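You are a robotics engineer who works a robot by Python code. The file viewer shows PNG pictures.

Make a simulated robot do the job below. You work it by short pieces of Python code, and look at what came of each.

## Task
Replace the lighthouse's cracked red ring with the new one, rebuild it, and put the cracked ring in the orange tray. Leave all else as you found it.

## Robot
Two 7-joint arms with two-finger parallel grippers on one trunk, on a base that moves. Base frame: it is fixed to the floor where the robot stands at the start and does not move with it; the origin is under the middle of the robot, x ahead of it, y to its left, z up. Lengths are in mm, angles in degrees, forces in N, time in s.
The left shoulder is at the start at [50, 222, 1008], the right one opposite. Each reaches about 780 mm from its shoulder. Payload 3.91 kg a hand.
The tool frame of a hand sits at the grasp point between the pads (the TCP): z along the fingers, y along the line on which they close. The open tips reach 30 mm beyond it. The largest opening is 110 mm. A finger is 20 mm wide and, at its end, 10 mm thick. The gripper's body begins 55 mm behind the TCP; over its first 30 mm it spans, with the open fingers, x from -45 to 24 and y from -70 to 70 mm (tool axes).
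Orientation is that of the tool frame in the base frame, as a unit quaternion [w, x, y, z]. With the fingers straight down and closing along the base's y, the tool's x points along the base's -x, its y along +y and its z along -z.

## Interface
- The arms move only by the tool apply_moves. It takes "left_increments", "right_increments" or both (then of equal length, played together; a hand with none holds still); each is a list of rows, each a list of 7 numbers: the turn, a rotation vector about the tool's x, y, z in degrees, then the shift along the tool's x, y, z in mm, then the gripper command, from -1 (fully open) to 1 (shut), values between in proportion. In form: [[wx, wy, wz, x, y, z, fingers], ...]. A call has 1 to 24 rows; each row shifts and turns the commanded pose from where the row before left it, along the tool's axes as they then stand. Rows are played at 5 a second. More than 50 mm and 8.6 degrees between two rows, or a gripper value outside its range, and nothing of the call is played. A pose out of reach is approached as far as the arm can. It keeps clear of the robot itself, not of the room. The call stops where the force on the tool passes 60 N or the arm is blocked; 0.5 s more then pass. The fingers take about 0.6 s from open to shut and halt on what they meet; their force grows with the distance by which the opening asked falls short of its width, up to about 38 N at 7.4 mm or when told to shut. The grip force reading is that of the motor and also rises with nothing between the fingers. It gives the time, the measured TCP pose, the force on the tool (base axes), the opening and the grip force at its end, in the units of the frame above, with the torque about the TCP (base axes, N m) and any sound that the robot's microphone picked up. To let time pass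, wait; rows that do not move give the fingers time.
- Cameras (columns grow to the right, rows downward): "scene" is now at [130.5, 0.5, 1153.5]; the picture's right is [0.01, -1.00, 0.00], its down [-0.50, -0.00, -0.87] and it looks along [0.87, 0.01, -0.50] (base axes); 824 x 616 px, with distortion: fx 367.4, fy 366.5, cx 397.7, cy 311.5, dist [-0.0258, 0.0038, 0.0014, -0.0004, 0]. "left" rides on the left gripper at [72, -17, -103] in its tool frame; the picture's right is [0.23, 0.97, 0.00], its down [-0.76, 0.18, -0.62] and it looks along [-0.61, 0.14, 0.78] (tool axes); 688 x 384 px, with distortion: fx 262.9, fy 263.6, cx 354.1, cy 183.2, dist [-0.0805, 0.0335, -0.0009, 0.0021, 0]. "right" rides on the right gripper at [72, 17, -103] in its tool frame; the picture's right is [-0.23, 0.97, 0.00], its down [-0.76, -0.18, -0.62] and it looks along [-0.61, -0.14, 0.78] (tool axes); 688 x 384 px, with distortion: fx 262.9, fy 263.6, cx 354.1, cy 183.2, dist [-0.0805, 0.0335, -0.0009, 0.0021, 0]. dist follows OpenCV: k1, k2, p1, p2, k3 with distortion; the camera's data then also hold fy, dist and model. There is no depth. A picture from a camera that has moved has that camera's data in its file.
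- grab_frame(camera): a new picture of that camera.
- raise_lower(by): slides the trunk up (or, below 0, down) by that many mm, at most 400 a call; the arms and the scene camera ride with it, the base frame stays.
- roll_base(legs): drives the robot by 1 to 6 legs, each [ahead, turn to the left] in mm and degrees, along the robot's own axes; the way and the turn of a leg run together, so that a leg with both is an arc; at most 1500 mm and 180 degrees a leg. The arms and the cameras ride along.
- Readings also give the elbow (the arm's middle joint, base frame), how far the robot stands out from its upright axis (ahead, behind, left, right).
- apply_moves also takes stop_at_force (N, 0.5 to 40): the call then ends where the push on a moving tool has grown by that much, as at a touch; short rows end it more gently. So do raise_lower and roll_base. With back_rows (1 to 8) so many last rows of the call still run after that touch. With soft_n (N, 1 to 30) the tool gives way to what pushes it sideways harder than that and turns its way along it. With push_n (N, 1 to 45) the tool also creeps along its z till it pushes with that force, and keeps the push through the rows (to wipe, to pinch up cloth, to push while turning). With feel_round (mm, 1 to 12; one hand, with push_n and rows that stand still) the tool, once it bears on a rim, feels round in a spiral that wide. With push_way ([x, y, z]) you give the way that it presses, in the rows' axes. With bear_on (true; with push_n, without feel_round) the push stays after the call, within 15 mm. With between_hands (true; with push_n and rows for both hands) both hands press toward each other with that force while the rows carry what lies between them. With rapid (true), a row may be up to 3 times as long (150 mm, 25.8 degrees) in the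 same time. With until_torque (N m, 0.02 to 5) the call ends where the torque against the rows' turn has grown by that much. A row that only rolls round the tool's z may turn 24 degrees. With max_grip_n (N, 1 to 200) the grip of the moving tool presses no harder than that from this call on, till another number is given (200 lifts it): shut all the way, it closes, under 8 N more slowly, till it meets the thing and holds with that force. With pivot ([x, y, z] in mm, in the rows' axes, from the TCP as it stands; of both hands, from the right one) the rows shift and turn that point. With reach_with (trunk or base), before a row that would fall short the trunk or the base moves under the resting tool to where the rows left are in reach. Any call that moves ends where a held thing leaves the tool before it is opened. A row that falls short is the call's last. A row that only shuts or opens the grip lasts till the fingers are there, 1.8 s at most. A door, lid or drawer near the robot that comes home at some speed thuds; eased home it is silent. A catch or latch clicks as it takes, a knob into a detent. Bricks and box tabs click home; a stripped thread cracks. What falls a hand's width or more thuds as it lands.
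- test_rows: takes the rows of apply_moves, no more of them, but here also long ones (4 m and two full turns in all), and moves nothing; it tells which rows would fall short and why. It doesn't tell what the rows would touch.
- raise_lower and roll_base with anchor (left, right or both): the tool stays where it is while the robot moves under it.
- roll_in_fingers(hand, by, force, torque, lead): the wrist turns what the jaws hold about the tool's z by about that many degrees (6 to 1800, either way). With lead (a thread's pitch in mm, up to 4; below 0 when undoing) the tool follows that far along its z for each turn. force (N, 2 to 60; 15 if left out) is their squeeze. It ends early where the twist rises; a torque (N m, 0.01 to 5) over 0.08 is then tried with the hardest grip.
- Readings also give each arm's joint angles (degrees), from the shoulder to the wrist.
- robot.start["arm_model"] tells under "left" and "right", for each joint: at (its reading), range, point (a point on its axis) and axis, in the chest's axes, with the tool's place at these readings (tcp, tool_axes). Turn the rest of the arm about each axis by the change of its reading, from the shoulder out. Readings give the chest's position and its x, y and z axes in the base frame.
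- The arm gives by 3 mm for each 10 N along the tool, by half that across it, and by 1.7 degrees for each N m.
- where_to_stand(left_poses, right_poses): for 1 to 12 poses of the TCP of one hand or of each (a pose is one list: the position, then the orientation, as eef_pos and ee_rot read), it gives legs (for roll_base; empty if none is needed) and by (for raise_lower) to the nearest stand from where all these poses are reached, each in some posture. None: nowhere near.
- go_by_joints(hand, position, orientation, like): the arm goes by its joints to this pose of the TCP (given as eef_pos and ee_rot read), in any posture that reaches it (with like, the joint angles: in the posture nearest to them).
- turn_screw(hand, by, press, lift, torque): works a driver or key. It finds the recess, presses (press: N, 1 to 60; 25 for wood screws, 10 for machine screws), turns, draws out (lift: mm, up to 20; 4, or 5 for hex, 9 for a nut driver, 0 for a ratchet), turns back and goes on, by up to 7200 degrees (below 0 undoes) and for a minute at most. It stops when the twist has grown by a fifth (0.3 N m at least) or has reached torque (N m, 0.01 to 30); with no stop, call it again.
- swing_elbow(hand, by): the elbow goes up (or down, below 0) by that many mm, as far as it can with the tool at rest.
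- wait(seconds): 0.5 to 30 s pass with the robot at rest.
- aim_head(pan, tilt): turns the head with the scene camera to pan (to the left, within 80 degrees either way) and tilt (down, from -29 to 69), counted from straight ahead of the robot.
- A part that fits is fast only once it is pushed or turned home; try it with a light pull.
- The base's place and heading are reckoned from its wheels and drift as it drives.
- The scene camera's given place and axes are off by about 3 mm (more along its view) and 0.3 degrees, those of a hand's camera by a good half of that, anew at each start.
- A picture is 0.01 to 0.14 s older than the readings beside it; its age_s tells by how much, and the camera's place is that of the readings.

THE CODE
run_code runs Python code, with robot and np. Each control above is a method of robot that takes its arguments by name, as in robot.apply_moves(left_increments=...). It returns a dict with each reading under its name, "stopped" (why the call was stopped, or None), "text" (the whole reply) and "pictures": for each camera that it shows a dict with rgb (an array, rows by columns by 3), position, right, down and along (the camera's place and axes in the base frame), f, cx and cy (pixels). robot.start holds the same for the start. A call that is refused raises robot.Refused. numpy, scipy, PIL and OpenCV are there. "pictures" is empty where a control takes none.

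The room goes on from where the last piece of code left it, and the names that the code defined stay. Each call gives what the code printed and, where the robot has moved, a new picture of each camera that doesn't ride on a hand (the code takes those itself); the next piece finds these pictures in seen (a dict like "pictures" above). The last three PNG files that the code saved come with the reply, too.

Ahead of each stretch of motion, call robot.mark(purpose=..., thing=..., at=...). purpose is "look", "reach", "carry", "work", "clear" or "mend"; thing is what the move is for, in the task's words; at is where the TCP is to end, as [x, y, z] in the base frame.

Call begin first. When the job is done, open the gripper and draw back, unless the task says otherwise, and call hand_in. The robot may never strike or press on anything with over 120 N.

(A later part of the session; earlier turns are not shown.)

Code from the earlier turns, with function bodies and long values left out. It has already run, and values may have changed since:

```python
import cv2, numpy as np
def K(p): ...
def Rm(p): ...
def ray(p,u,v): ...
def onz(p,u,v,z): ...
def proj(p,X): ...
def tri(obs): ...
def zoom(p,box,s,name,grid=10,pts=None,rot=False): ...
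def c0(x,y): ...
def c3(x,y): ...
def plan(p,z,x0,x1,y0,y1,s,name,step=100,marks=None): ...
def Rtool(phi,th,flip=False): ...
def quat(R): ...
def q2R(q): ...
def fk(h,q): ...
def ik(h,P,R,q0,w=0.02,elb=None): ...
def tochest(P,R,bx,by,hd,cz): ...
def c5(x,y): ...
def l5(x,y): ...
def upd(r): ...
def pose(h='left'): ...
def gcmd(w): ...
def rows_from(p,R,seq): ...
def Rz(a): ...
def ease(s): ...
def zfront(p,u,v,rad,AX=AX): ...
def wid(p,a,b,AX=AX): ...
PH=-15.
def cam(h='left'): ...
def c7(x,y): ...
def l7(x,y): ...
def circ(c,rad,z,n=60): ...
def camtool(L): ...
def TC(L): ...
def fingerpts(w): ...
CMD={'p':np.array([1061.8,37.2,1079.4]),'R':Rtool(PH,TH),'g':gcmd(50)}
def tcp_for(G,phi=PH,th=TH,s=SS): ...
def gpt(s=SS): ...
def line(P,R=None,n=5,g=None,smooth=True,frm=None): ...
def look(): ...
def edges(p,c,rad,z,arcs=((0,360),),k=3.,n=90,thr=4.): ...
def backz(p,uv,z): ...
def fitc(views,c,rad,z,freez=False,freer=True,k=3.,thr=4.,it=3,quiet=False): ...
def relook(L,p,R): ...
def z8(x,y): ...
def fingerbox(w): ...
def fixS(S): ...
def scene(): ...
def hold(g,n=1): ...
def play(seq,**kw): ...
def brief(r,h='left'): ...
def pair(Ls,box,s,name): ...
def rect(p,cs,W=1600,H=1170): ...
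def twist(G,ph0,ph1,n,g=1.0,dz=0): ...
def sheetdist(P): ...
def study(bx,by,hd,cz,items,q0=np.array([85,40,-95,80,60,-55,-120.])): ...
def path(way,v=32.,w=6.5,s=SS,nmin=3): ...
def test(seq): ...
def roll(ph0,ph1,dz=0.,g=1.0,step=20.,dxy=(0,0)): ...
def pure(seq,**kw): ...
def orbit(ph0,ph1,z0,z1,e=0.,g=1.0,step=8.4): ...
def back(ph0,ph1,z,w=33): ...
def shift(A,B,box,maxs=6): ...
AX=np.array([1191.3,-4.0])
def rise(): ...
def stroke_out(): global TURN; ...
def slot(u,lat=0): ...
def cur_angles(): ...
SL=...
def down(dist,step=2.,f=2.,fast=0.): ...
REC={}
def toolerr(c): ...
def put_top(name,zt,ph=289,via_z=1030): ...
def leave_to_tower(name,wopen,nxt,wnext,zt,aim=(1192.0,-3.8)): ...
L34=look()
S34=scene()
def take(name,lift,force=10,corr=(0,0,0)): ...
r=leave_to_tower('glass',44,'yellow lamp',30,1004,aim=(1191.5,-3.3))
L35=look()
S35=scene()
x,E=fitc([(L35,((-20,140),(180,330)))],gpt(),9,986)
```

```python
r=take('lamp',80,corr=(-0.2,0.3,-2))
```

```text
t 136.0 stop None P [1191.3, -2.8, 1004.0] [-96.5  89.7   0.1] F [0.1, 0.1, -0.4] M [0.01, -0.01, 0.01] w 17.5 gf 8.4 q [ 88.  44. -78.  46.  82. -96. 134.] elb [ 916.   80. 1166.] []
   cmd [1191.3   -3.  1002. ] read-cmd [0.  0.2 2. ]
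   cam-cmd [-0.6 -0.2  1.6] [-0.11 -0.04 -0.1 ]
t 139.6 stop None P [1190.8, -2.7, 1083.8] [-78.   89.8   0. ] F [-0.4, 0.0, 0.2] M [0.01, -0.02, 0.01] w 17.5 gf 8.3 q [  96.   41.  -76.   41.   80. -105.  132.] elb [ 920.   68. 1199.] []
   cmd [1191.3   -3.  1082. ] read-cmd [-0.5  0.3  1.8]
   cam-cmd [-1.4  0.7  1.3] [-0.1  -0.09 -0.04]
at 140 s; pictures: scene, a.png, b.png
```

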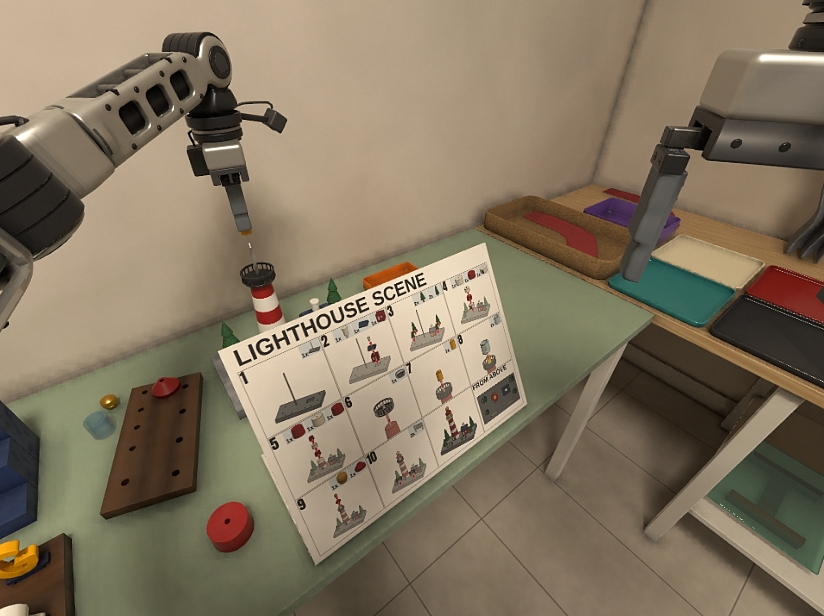

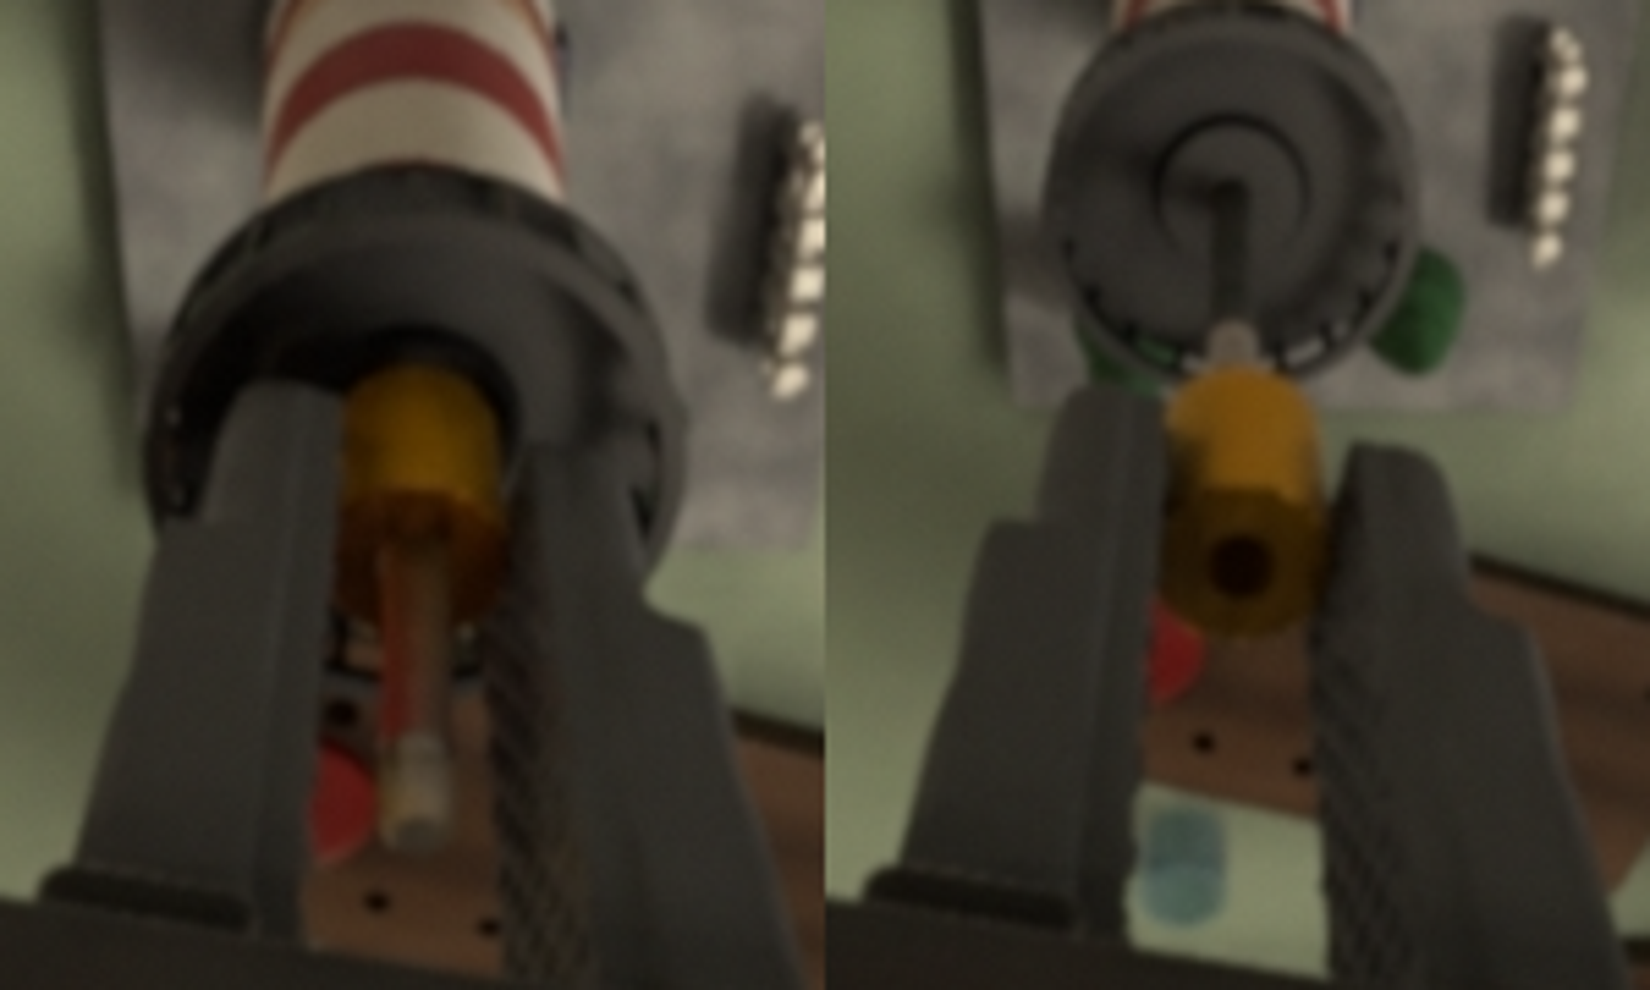

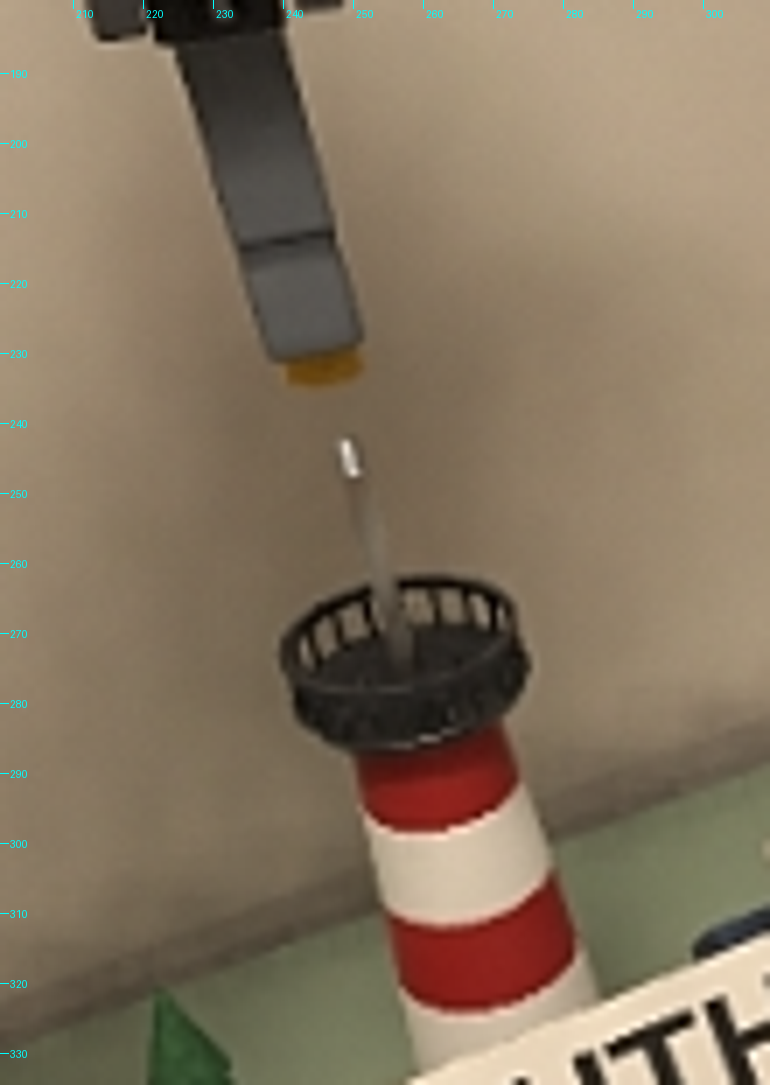

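```python
r=put_top('lamp',805)
assert r['stopped']
r=leave_to_tower('lamp',28,'black gallery',68,983.5,aim=(1191.6,-3.4))
L36=look();S36=scene()
x,E=fitc([(L36,((-20,140),(180,330)))],gpt(),28,969); toolerr(x)
zoom(L36,(280,60,430,240),7,'a.png',pts=np.concatenate([E[0],proj(L36,circ(gpt(),3,1022,20))]))
zoom(S36,(50,225,295,480),4.5,'b.png',20)
```

```text
t 143.8 stop None P [970.7, 245.3, 815.8] [-69.3  89.6  -0. ] F [0.4, 0.4, -0.2] M [0.01, 0.04, 0.03] w 17.5 gf 8.8 q [  67.   95. -102.   84.   96.  -56.  115.] elb [ 728.  254. 1166.] []
   cmd [970.  244.9 818. ] read-cmd [ 0.7  0.4 -2.2]
t 146.1 stop stopped in row 9 (left hand): the force on the tool changed by as much as was asked; the commanded pose now lies on the row's line, as far along as the tool got P [971.7, 243.9, 800.7] [-49.6  89.5  -0.2] F [-0.9, 0.5, -0.1] M [-0.01, 0.02, 0.04] w 17.5 gf 8.6 q [  66.   93. -103.   83.   97.  -53.  115.] elb [ 738.  251. 1160.] []
   STOPPED cmd [970.  244.9 800.9]
   cam-cmd [ 0.2 -0.6  0.2] [-0.22 -0.26 -0.11]
t 146.7 stop None P [971.7, 244.0, 800.6] [-49.6  89.5  -0.2] F [-1.0, 0.1, -0.1] M [-0.02, -0.01, 0.0] w 28.5 gf 0.0 q [  66.   93. -103.   83.   97.  -53.  115.] elb [ 738.  251. 1160.] []
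   cmd [970.  244.9 800.9] read-cmd [ 1.7 -0.9 -0.3]
   cam-cmd [ 0.2 -0.5  0.1] [-0.22 -0.26 -0.11]
t 151.3 stop None P [1191.0, -3.1, 984.7] [-14.6  89.6  -0.3] F [0.4, -0.6, 0.1] M [0.0, 0.01, -0.01] w 68.2 gf 0.0 q [ 86.  44. -78.  47.  81. -95. 135.] elb [ 915.   80. 1152.] []
   cmd [1191.6   -3.4  983.5] read-cmd [-0.6  0.3  1.2]
   cam-cmd [-1.  -1.2  1.3] [-0.04 -0.3  -0.07]
fit x,y,r,z [1192.31   -4.26   28.16  969.  ] n 64 med 0.33
   err fwd,lat [ 1.08 -0.3 ] xy [ 0.71 -0.86]
at 151 s; pictures: scene, a.png, b.png
```

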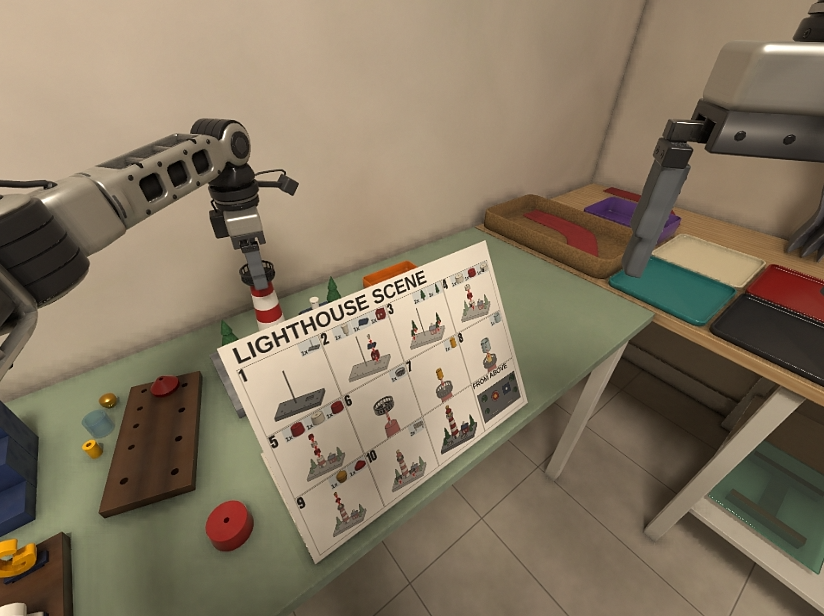

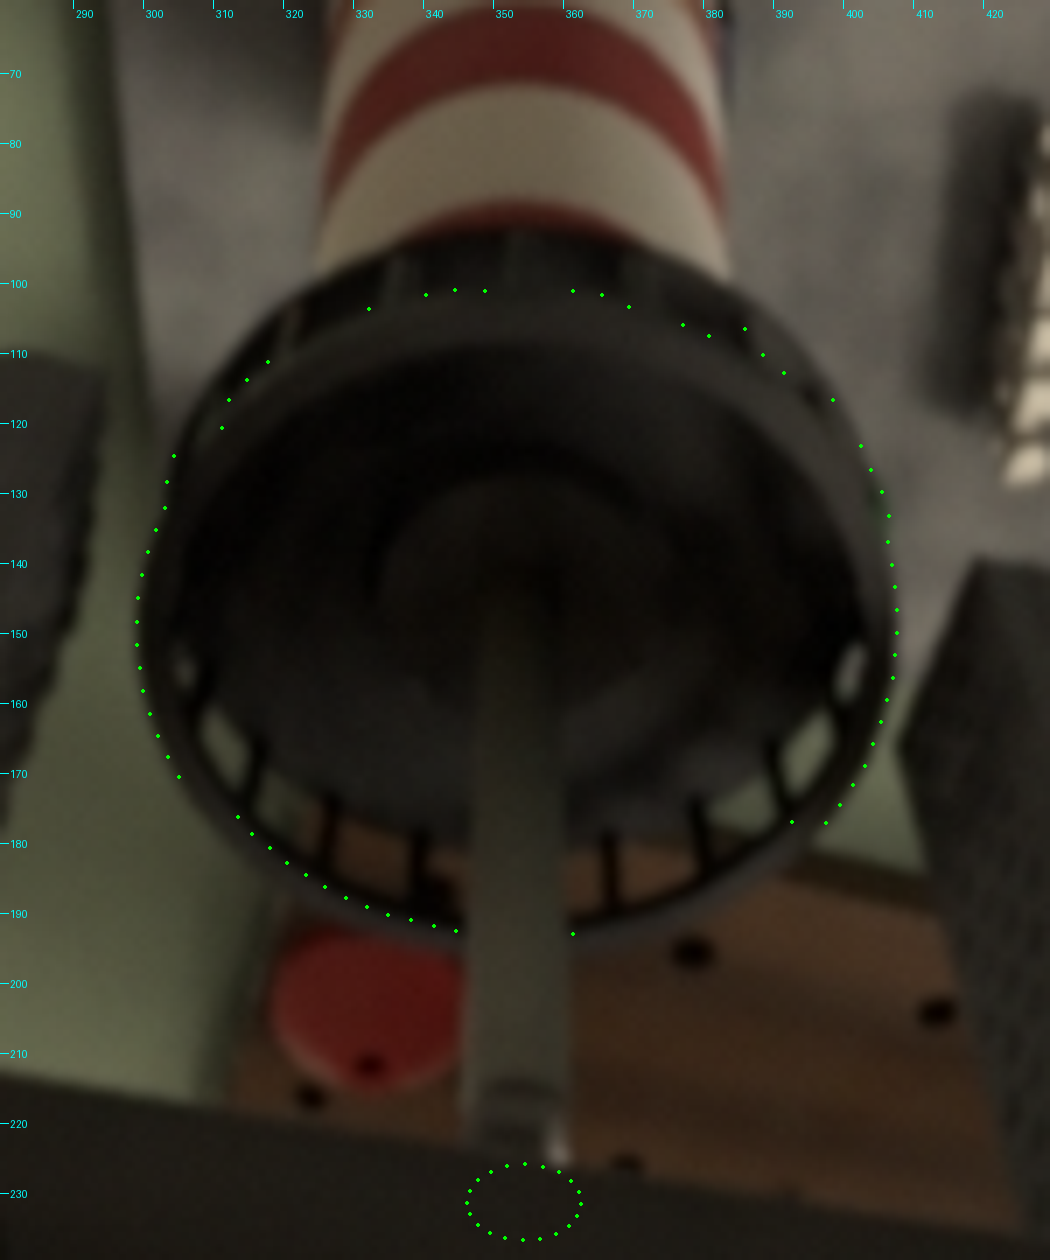

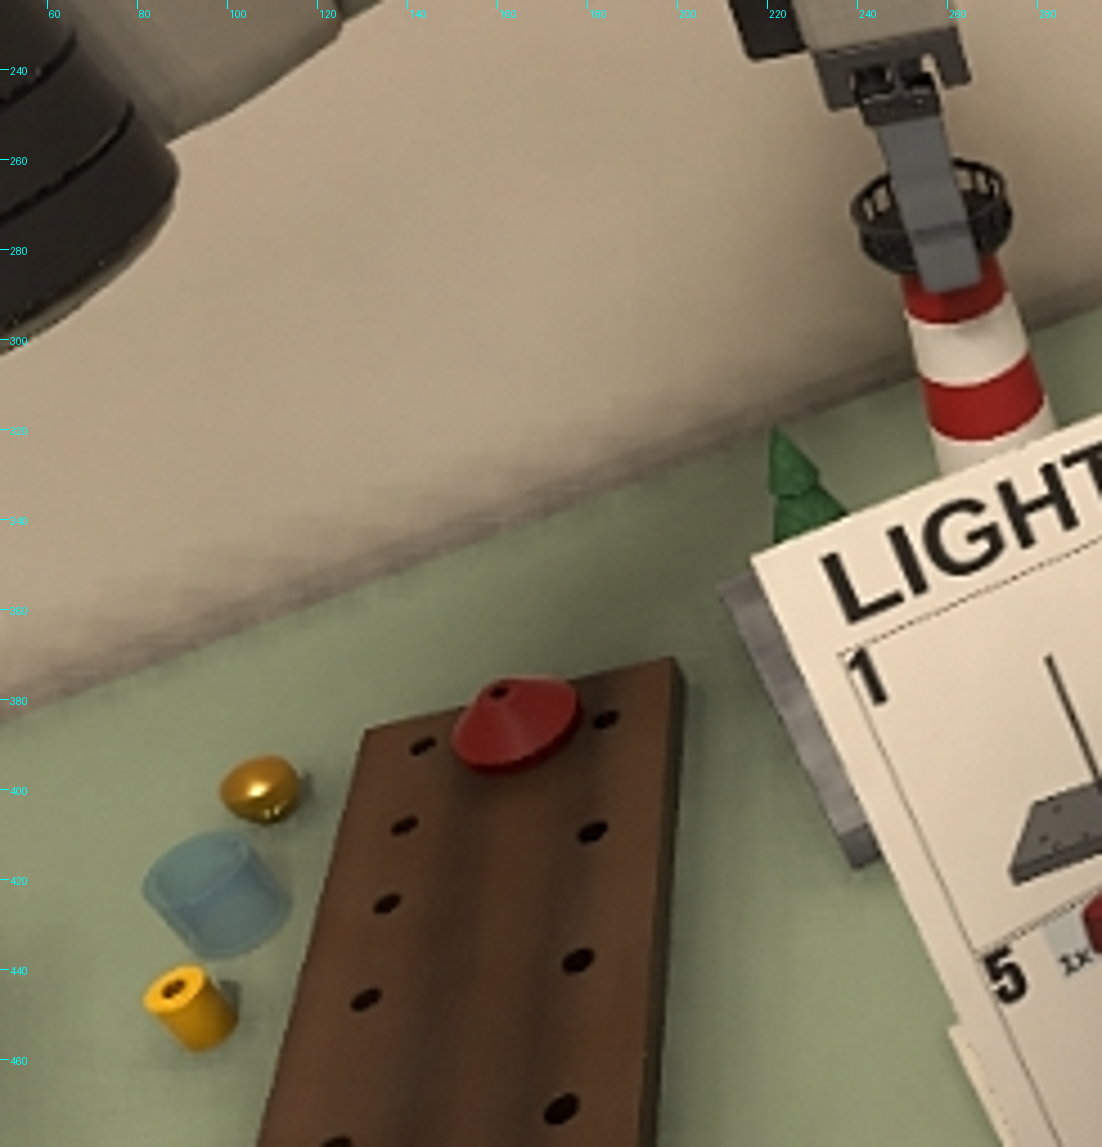

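```python
r=take('gallery',86,corr=(0.8,-0.3,0))
```

```text
t 152.5 stop None P [1192.7, -4.6, 985.5] [-33.   89.7  -0.2] F [-0.4, 0.2, 0.1] M [0.02, 0.01, -0.02] w 56.8 gf 9.4 q [ 86.  44. -77.  46.  81. -95. 134.] elb [ 916.   78. 1153.] []
   cmd [1192.4   -3.7  983.5] read-cmd [ 0.3 -0.9  2. ]
   cam-cmd [ 0.1 -1.8  2. ] [-0.04 -0.25 -0.07]
t 156.5 stop None P [1193.3, -5.2, 1071.9] [-33.   89.7  -0.2] F [-0.3, -0.2, 0.1] M [-0.01, 0.02, -0.01] w 56.8 gf 9.2 q [  95.   41.  -76.   41.   79. -104.  132.] elb [ 922.   64. 1194.] []
   cmd [1192.4   -3.7 1069.5] read-cmd [ 0.9 -1.5  2.4]
   cam-cmd [-0.9  1.5  3.2] [-0.06 -0.3  -0.23]
at 157 s; pictures: scene, a.png, b.png
```

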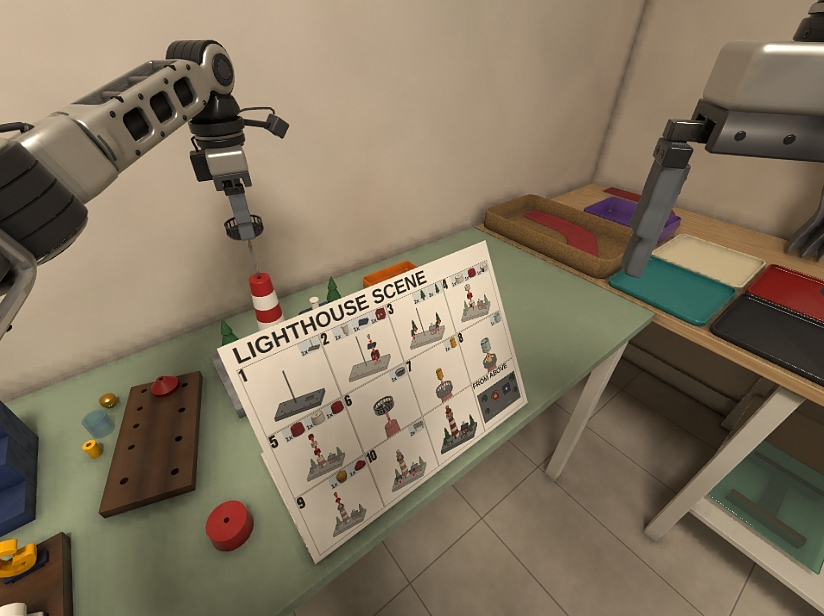

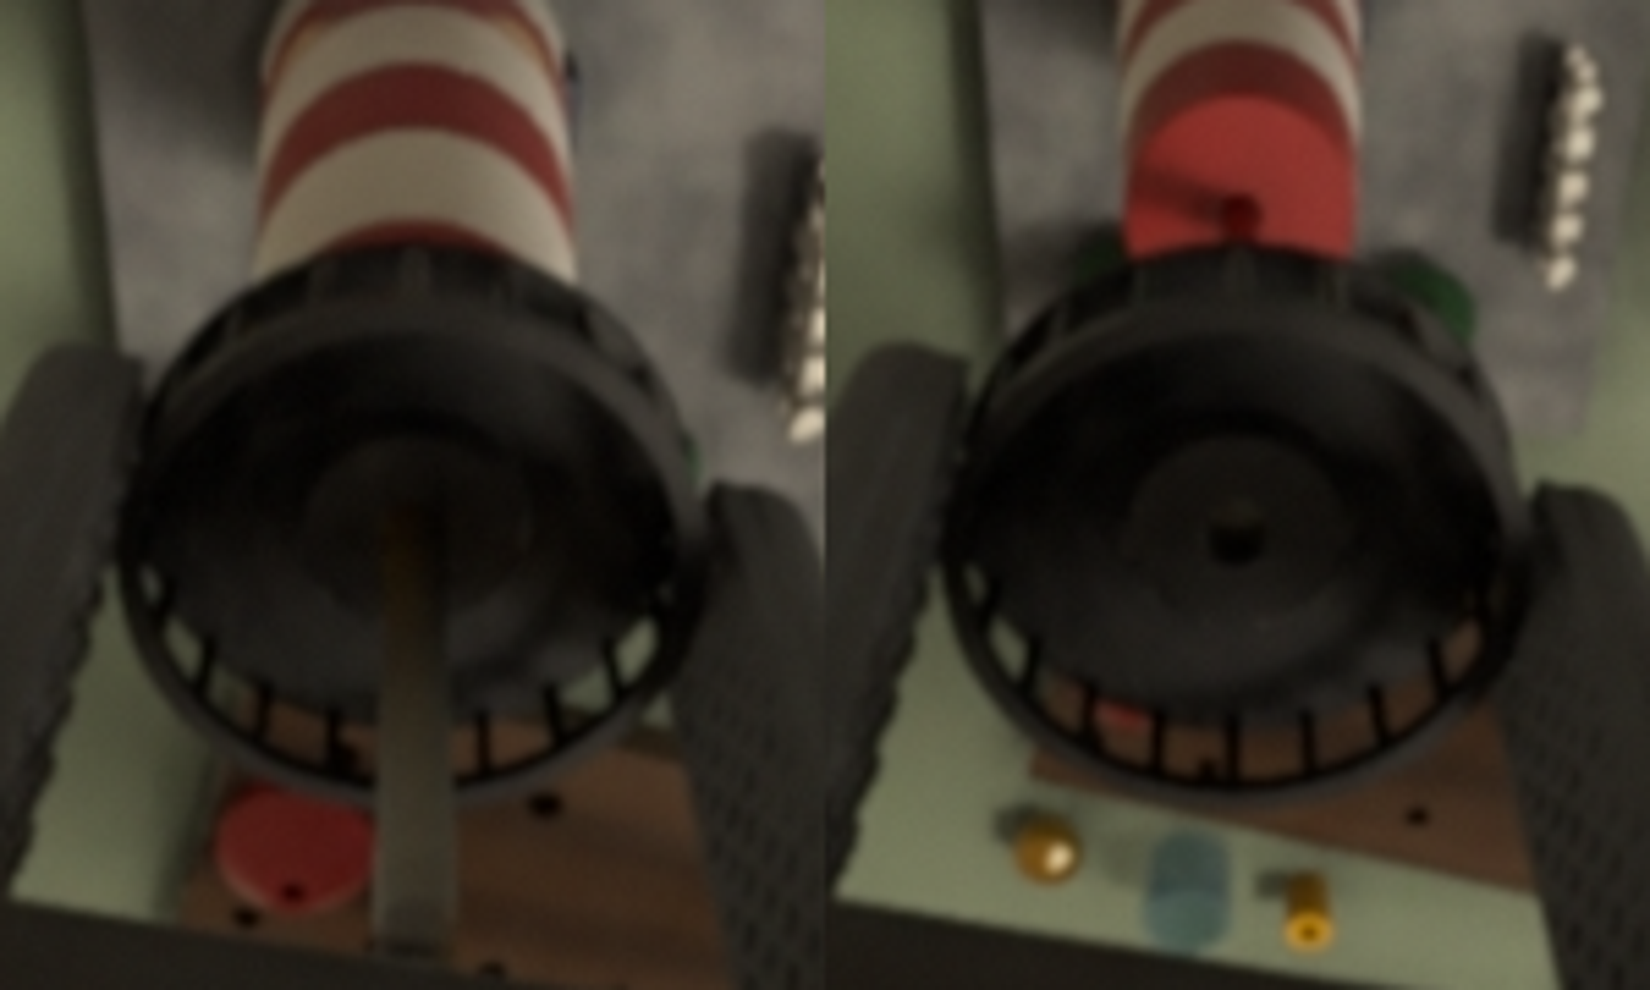

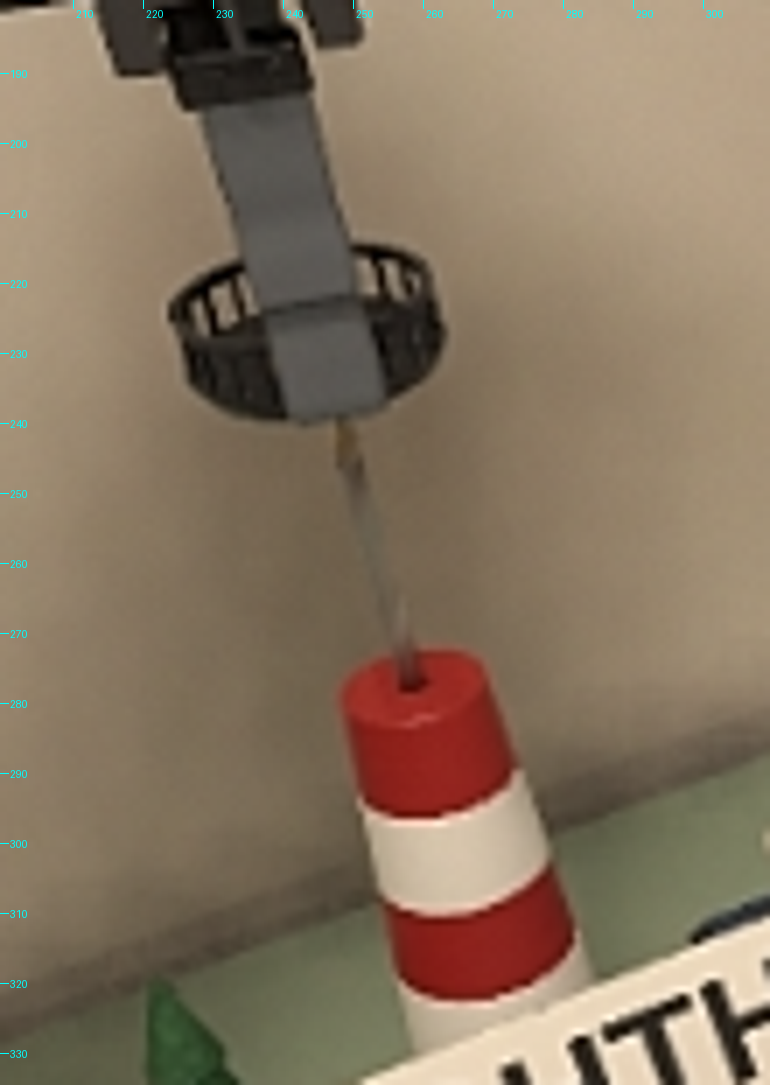

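```python
r=put_top('gallery',811.5)
assert r['stopped']
k=SL['gallery'];G=gpt()
robot.mark(purpose='clear',thing='black gallery',at=[float(k[0]),float(k[1]),860])
r=play(hold(gcmd(66))); REC['gallery']['Lopen']=look()
TH=45.
robot.mark(purpose='reach',thing='top red ring',at=[1150,8,985])
p0=CMD['p'].copy(); g=CMD['g']
sq=line(p0+[0,0,42],n=3)
p1=np.array([1075,95,985.]); N=13
for i in range(1,N+1):
    s=i/N; sq.append((p0+[0,0,42]+(p1-p0-[0,0,42])*np.array([s*s,s*s,s*(2-s)]),Rtool(289+(5-289)*s,90),g+(gcmd(56)-g)*s))
test(sq)
r=play(sq); CMD['ph']=0
hv=lambda ph:np.array([np.cos(np.radians(ph)),np.sin(np.radians(ph)),0])
def pre(G,ph,d): return np.array(G,float)-d*Rtool(ph,TH)[:,2]
AX=np.array([1191.6,-3.4])
sq=path([(pre([*AX,943],PH,75),-10,55,None),(pre([*AX,943],PH,35),PH,TH,None)])
test(sq)
r=play(sq)
L37=look();S37=scene()
x,E=fitc([(L37,((0,360),))],AX,18.5,952); print(x)
zoom(L37,(270,30,440,230),6,'a.png',pts=E[0])
```

```text
t 159.9 stop None P [1022.5, 157.0, 824.4] [-80.6  89.8   0. ] F [-0.4, 0.3, -0.5] M [-0.05, 0.01, -0.03] w 56.8 gf 9.1 q [ 60.  84. -87.  87.  88. -64. 130.] elb [ 772.  233. 1143.] []
   cmd [1021.6  157.   824.5] read-cmd [ 0.9  0.  -0.1]
t 162.0 stop stopped in row 8 (left hand): the force on the tool changed by as much as was asked; the commanded pose now lies on the row's line, as far along as the tool got P [1021.8, 157.7, 811.4] [-80.6  89.8   0. ] F [0.7, 0.0, 0.2] M [0.01, -0.01, -0.05] w 56.8 gf 9.4 q [ 59.  83. -87.  85.  88. -62. 130.] elb [ 778.  232. 1138.] []
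   STOPPED cmd [1021.6  157.   812.4]
   cam-cmd [-0.7  0.6  1. ] [-0.01 -0.2  -0.11]
t 162.6 stop None P [1023.6, 157.4, 811.1] [-80.6  89.8   0. ] F [0.5, 1.0, 0.5] M [0.0, -0.01, -0.01] w 66.0 gf 0.1 q [ 59.  83. -87.  85.  88. -62. 130.] elb [ 777.  231. 1138.] []
   cmd [1021.6  157.   812.4] read-cmd [ 2.   0.4 -1.3]
   cam-cmd [ 0.7  0.2 -0.1] [ 0.11 -0.13 -0.09]
16 rows: every row is in reach
Traceback (most recent call last):
  File "code58", line 15, in <module>
    r=play(sq); CMD['ph']=0
  File "code26", line 7, in play
    r=upd(robot.apply_moves(left_increments=rows_from(CMD['p'],CMD['R'],part),**kw))
          ~~~~~~~~~~~~~~~~~^^^^^^^^^^^^^^^^^^^^^^^^^^^^^^^^^^^^^^^^^^^^^^^^^^^^^^^^
Refused: row 4 steps farther than a row can; nothing moved
at 163 s; pictures: scene
```

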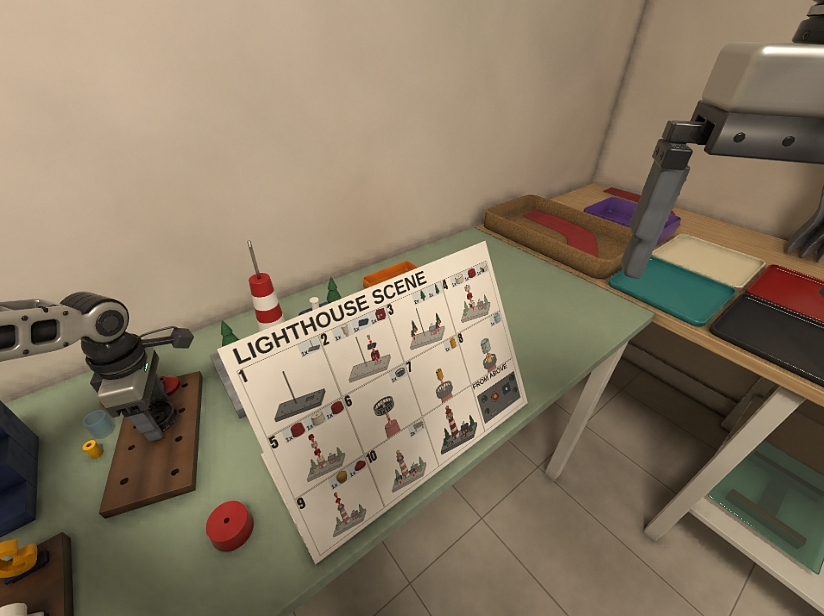

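```python
hv=lambda ph:np.array([np.cos(np.radians(ph)),np.sin(np.radians(ph)),0])
def pre(G,ph,d): return np.array(G,float)-d*Rtool(ph,TH)[:,2]
AX=np.array([1191.6,-3.4])
sq=path([([*k,835],289,90,None),([1030,145,900],200,90,None),([1075,80,975],40,75,gcmd(56)),(pre([*AX,943],PH,75),-10,50,None),(pre([*AX,943],PH,35),PH,TH,None)],w=8.2)
print(len(sq), robot.test_rows(left_increments=rows_from(CMD['p'],CMD['R'],sq[1::2][:24]))['text'])
r=play(sq); CMD['ph']=0
L37=look();S37=scene()
x,E=fitc([(L37,((0,360),))],AX,18.5,952); print(x)
zoom(L37,(270,30,440,230),6,'a.png',pts=E[0])
```

```text
54 every row is in reach
t 175.2 stop None P [1153.2, 8.4, 979.9] [-15.4  44.8   0.1] F [-0.2, -0.1, 0.1] M [-0.01, -0.01, -0.01] w 56.9 gf 0.1 q [  68.   80.  -75.  103.   58.  -46. -141.] elb [ 795.  219. 1144.] []
   cmd [1154.     6.7  981.9] read-cmd [-0.8  1.7 -2. ]
   cam-cmd [-1.1  2.4  0.5] [ 0.05 -0.07 -0.02]
fit x,y,r,z [1192.47   -4.91   18.04  952.  ] n 84 med 0.19
[1192.46761287   -4.90630518   18.04430708  952.        ]
at 175 s; pictures: scene, a.png
```

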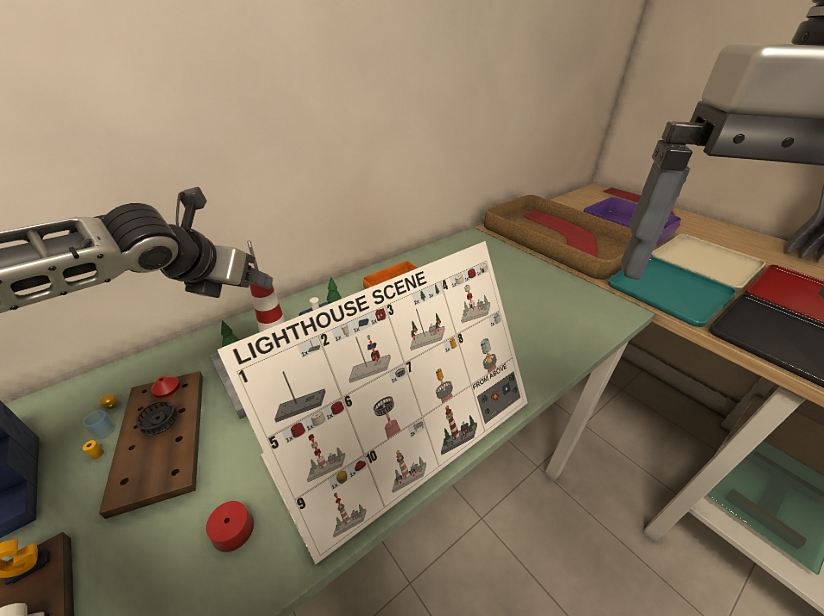

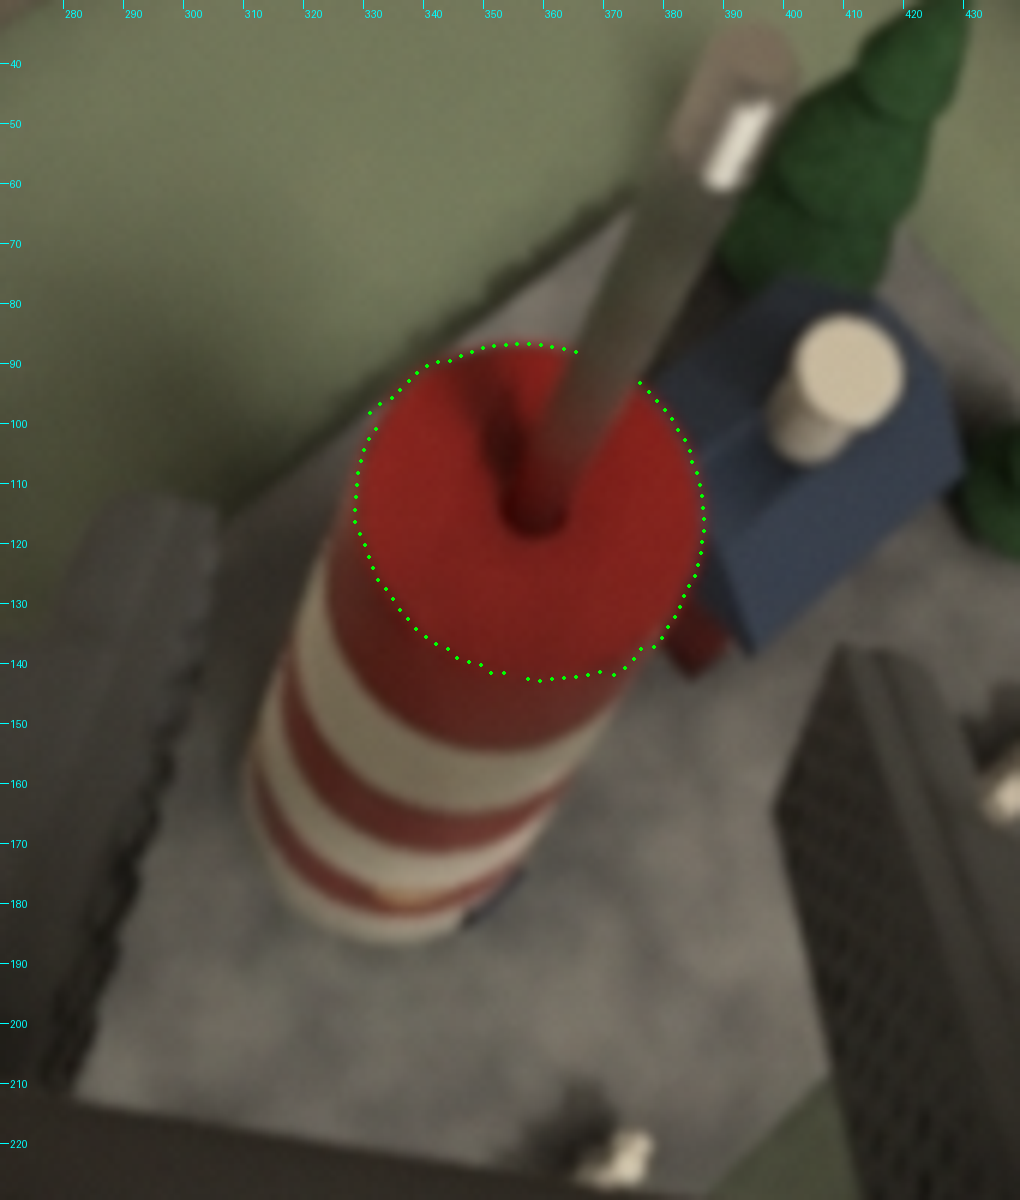

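```python
RING={'red3':(952,18.1,20.4),'white2':(924,20.0,22.3),'red2':(896,22,24.2),'white1':(868,23.9,26.1),'cracked':(840,25.8,28)}
AXT=np.array([1192.5,-4.9])
def ringfit(L,name,z=None,c=None,arcs=((0,360),),k=4.):
    zt,rt,rb=RING[name]
    z=zt if z is None else z
    x,E=fitc([(L,arcs)],gpt() if c is None else c,rt,z,k=k); e=toolerr(x); return x,E,e
r=play(line(tcp_for([*AXT,944],PH,TH)[0],n=4,g=gcmd(52)))
L38=look();S38=scene()
x,E,e=ringfit(L38,'red3')
zoom(L38,(270,30,440,230),6,'a.png',pts=E[0])
zoom(S38,(170,170,310,340),6,'b.png',10)
```

```text
t 176.5 stop None P [1178.7, -0.1, 958.2] [-15.2  44.8   0.1] F [-0.3, 0.4, -0.2] M [0.02, 0.02, 0.0] w 53.6 gf 0.0 q [  71.   74.  -81.   96.   58.  -43. -141.] elb [ 822.  206. 1137.] []
   cmd [1178.8   -1.2  958.1] read-cmd [-0.1  1.1  0.1]
   cam-cmd [-0.8  0.3  1.3] [-0.08  0.03  0.01]
fit x,y,r,z [1191.15   -3.5    17.86  952.  ] n 85 med 0.11
   err fwd,lat [-1.66 -1.  ] xy [-1.35  1.4 ]
at 177 s; pictures: scene, a.png, b.png
```

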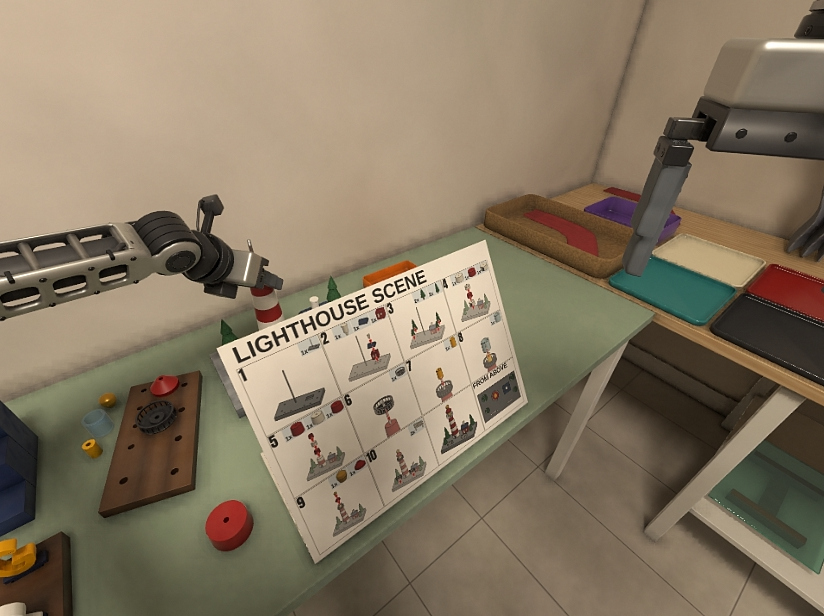

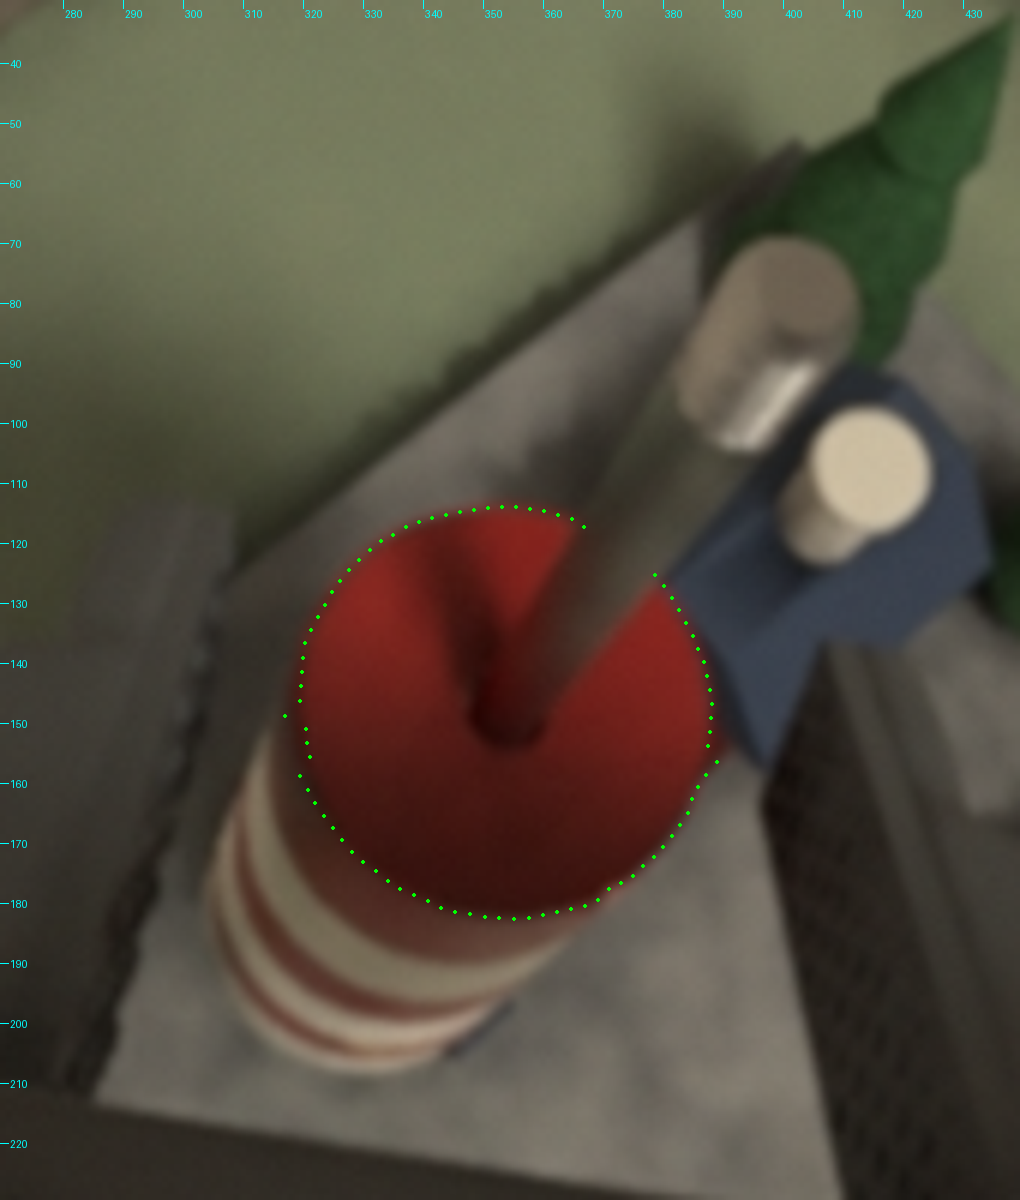

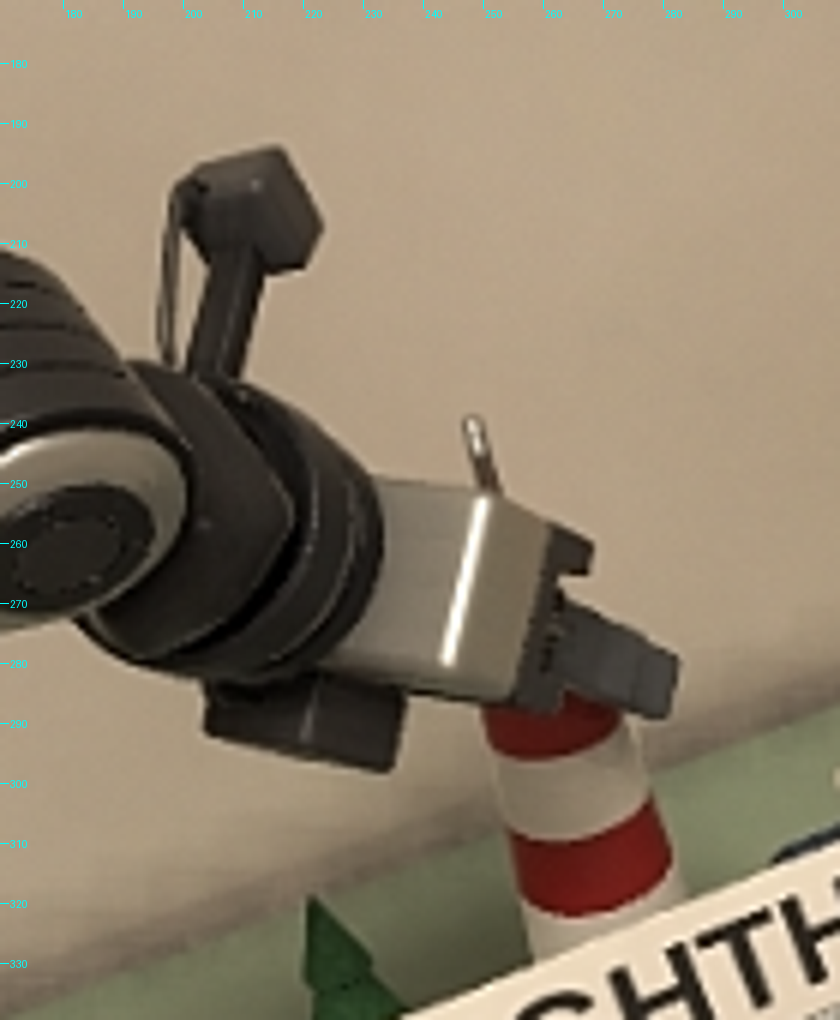

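```python
def corr_from(e,ffwd=0.7,lat0=0.35):
    ph=cur_angles()[0]; return hv(ph)*e[0]*ffwd+CMD['R'][:,1]*(e[1]-lat0)
def take_ring(name,e,force=12,dz=0):
    P=CMD['p']+corr_from(e)+[0,0,dz]
    r=play(line(P,n=1)+[(P,CMD['R'],1.0)],max_grip_n=force)
    REC[name]=dict(grip=CMD['p'].copy(),G=gpt(),meas=pose()[0],Lgrip=look(),Sgrip=scene(),w=r['left_grip_width'])
    k=SL[name]; robot.mark(purpose='carry',thing=name+' ring, off the rod and aside',at=[float(k[0]),float(k[1]),810])
    return lift_ring(name)
def lift_ring(name):
    top=REC[name]['grip'][2]+1036-(RING[name][0]-28)
    lift=top-CMD['p'][2]
    n=min(24,int(np.ceil(lift/5)))
    r=play(line(CMD['p']+[0,0,lift],n=n,smooth=False),stop_at_force=5)
    REC[name].update(up=CMD['p'].copy(),Lup=look(),Sup=scene())
    pair((REC[name]['Lgrip'],REC[name]['Lup']),(280,70,430,230),5.5,'a.png')
    zoom(REC[name]['Sup'],(180,170,310,335),6,'b.png',10)
    return r
r=take_ring('red3',e,dz=-0.5)
```

```text
t 178.2 stop None P [1177.6, 1.5, 956.6] [-15.4  44.8   0.1] F [-0.1, -1.1, -0.2] M [-0.01, -0.02, -0.02] w 36.3 gf 10.3 q [  71.   74.  -81.   96.   58.  -42. -142.] elb [ 818.  206. 1138.] []
   cmd [1178.1    0.4  957.6] read-cmd [-0.5  1.1 -1. ]
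   cam-cmd [-0.6  1.2 -0.5] [-0.14 -0.15 -0.03]
t 183.2 stop None P [1177.6, 0.3, 1067.7] [-15.4  44.9   0.1] F [0.3, -0.7, -0.1] M [-0.04, 0.02, -0.02] w 36.3 gf 10.4 q [  82.   75.  -73.   97.   68.  -58. -150.] elb [ 822.  204. 1155.] []
   cmd [1178.1    0.4 1069.6] read-cmd [-0.5 -0.1 -1.9]
   cam-cmd [-1.1 -0.2 -0.9] [-0.14 -0.06 -0.18]
at 183 s; pictures: scene, a.png, b.png
```

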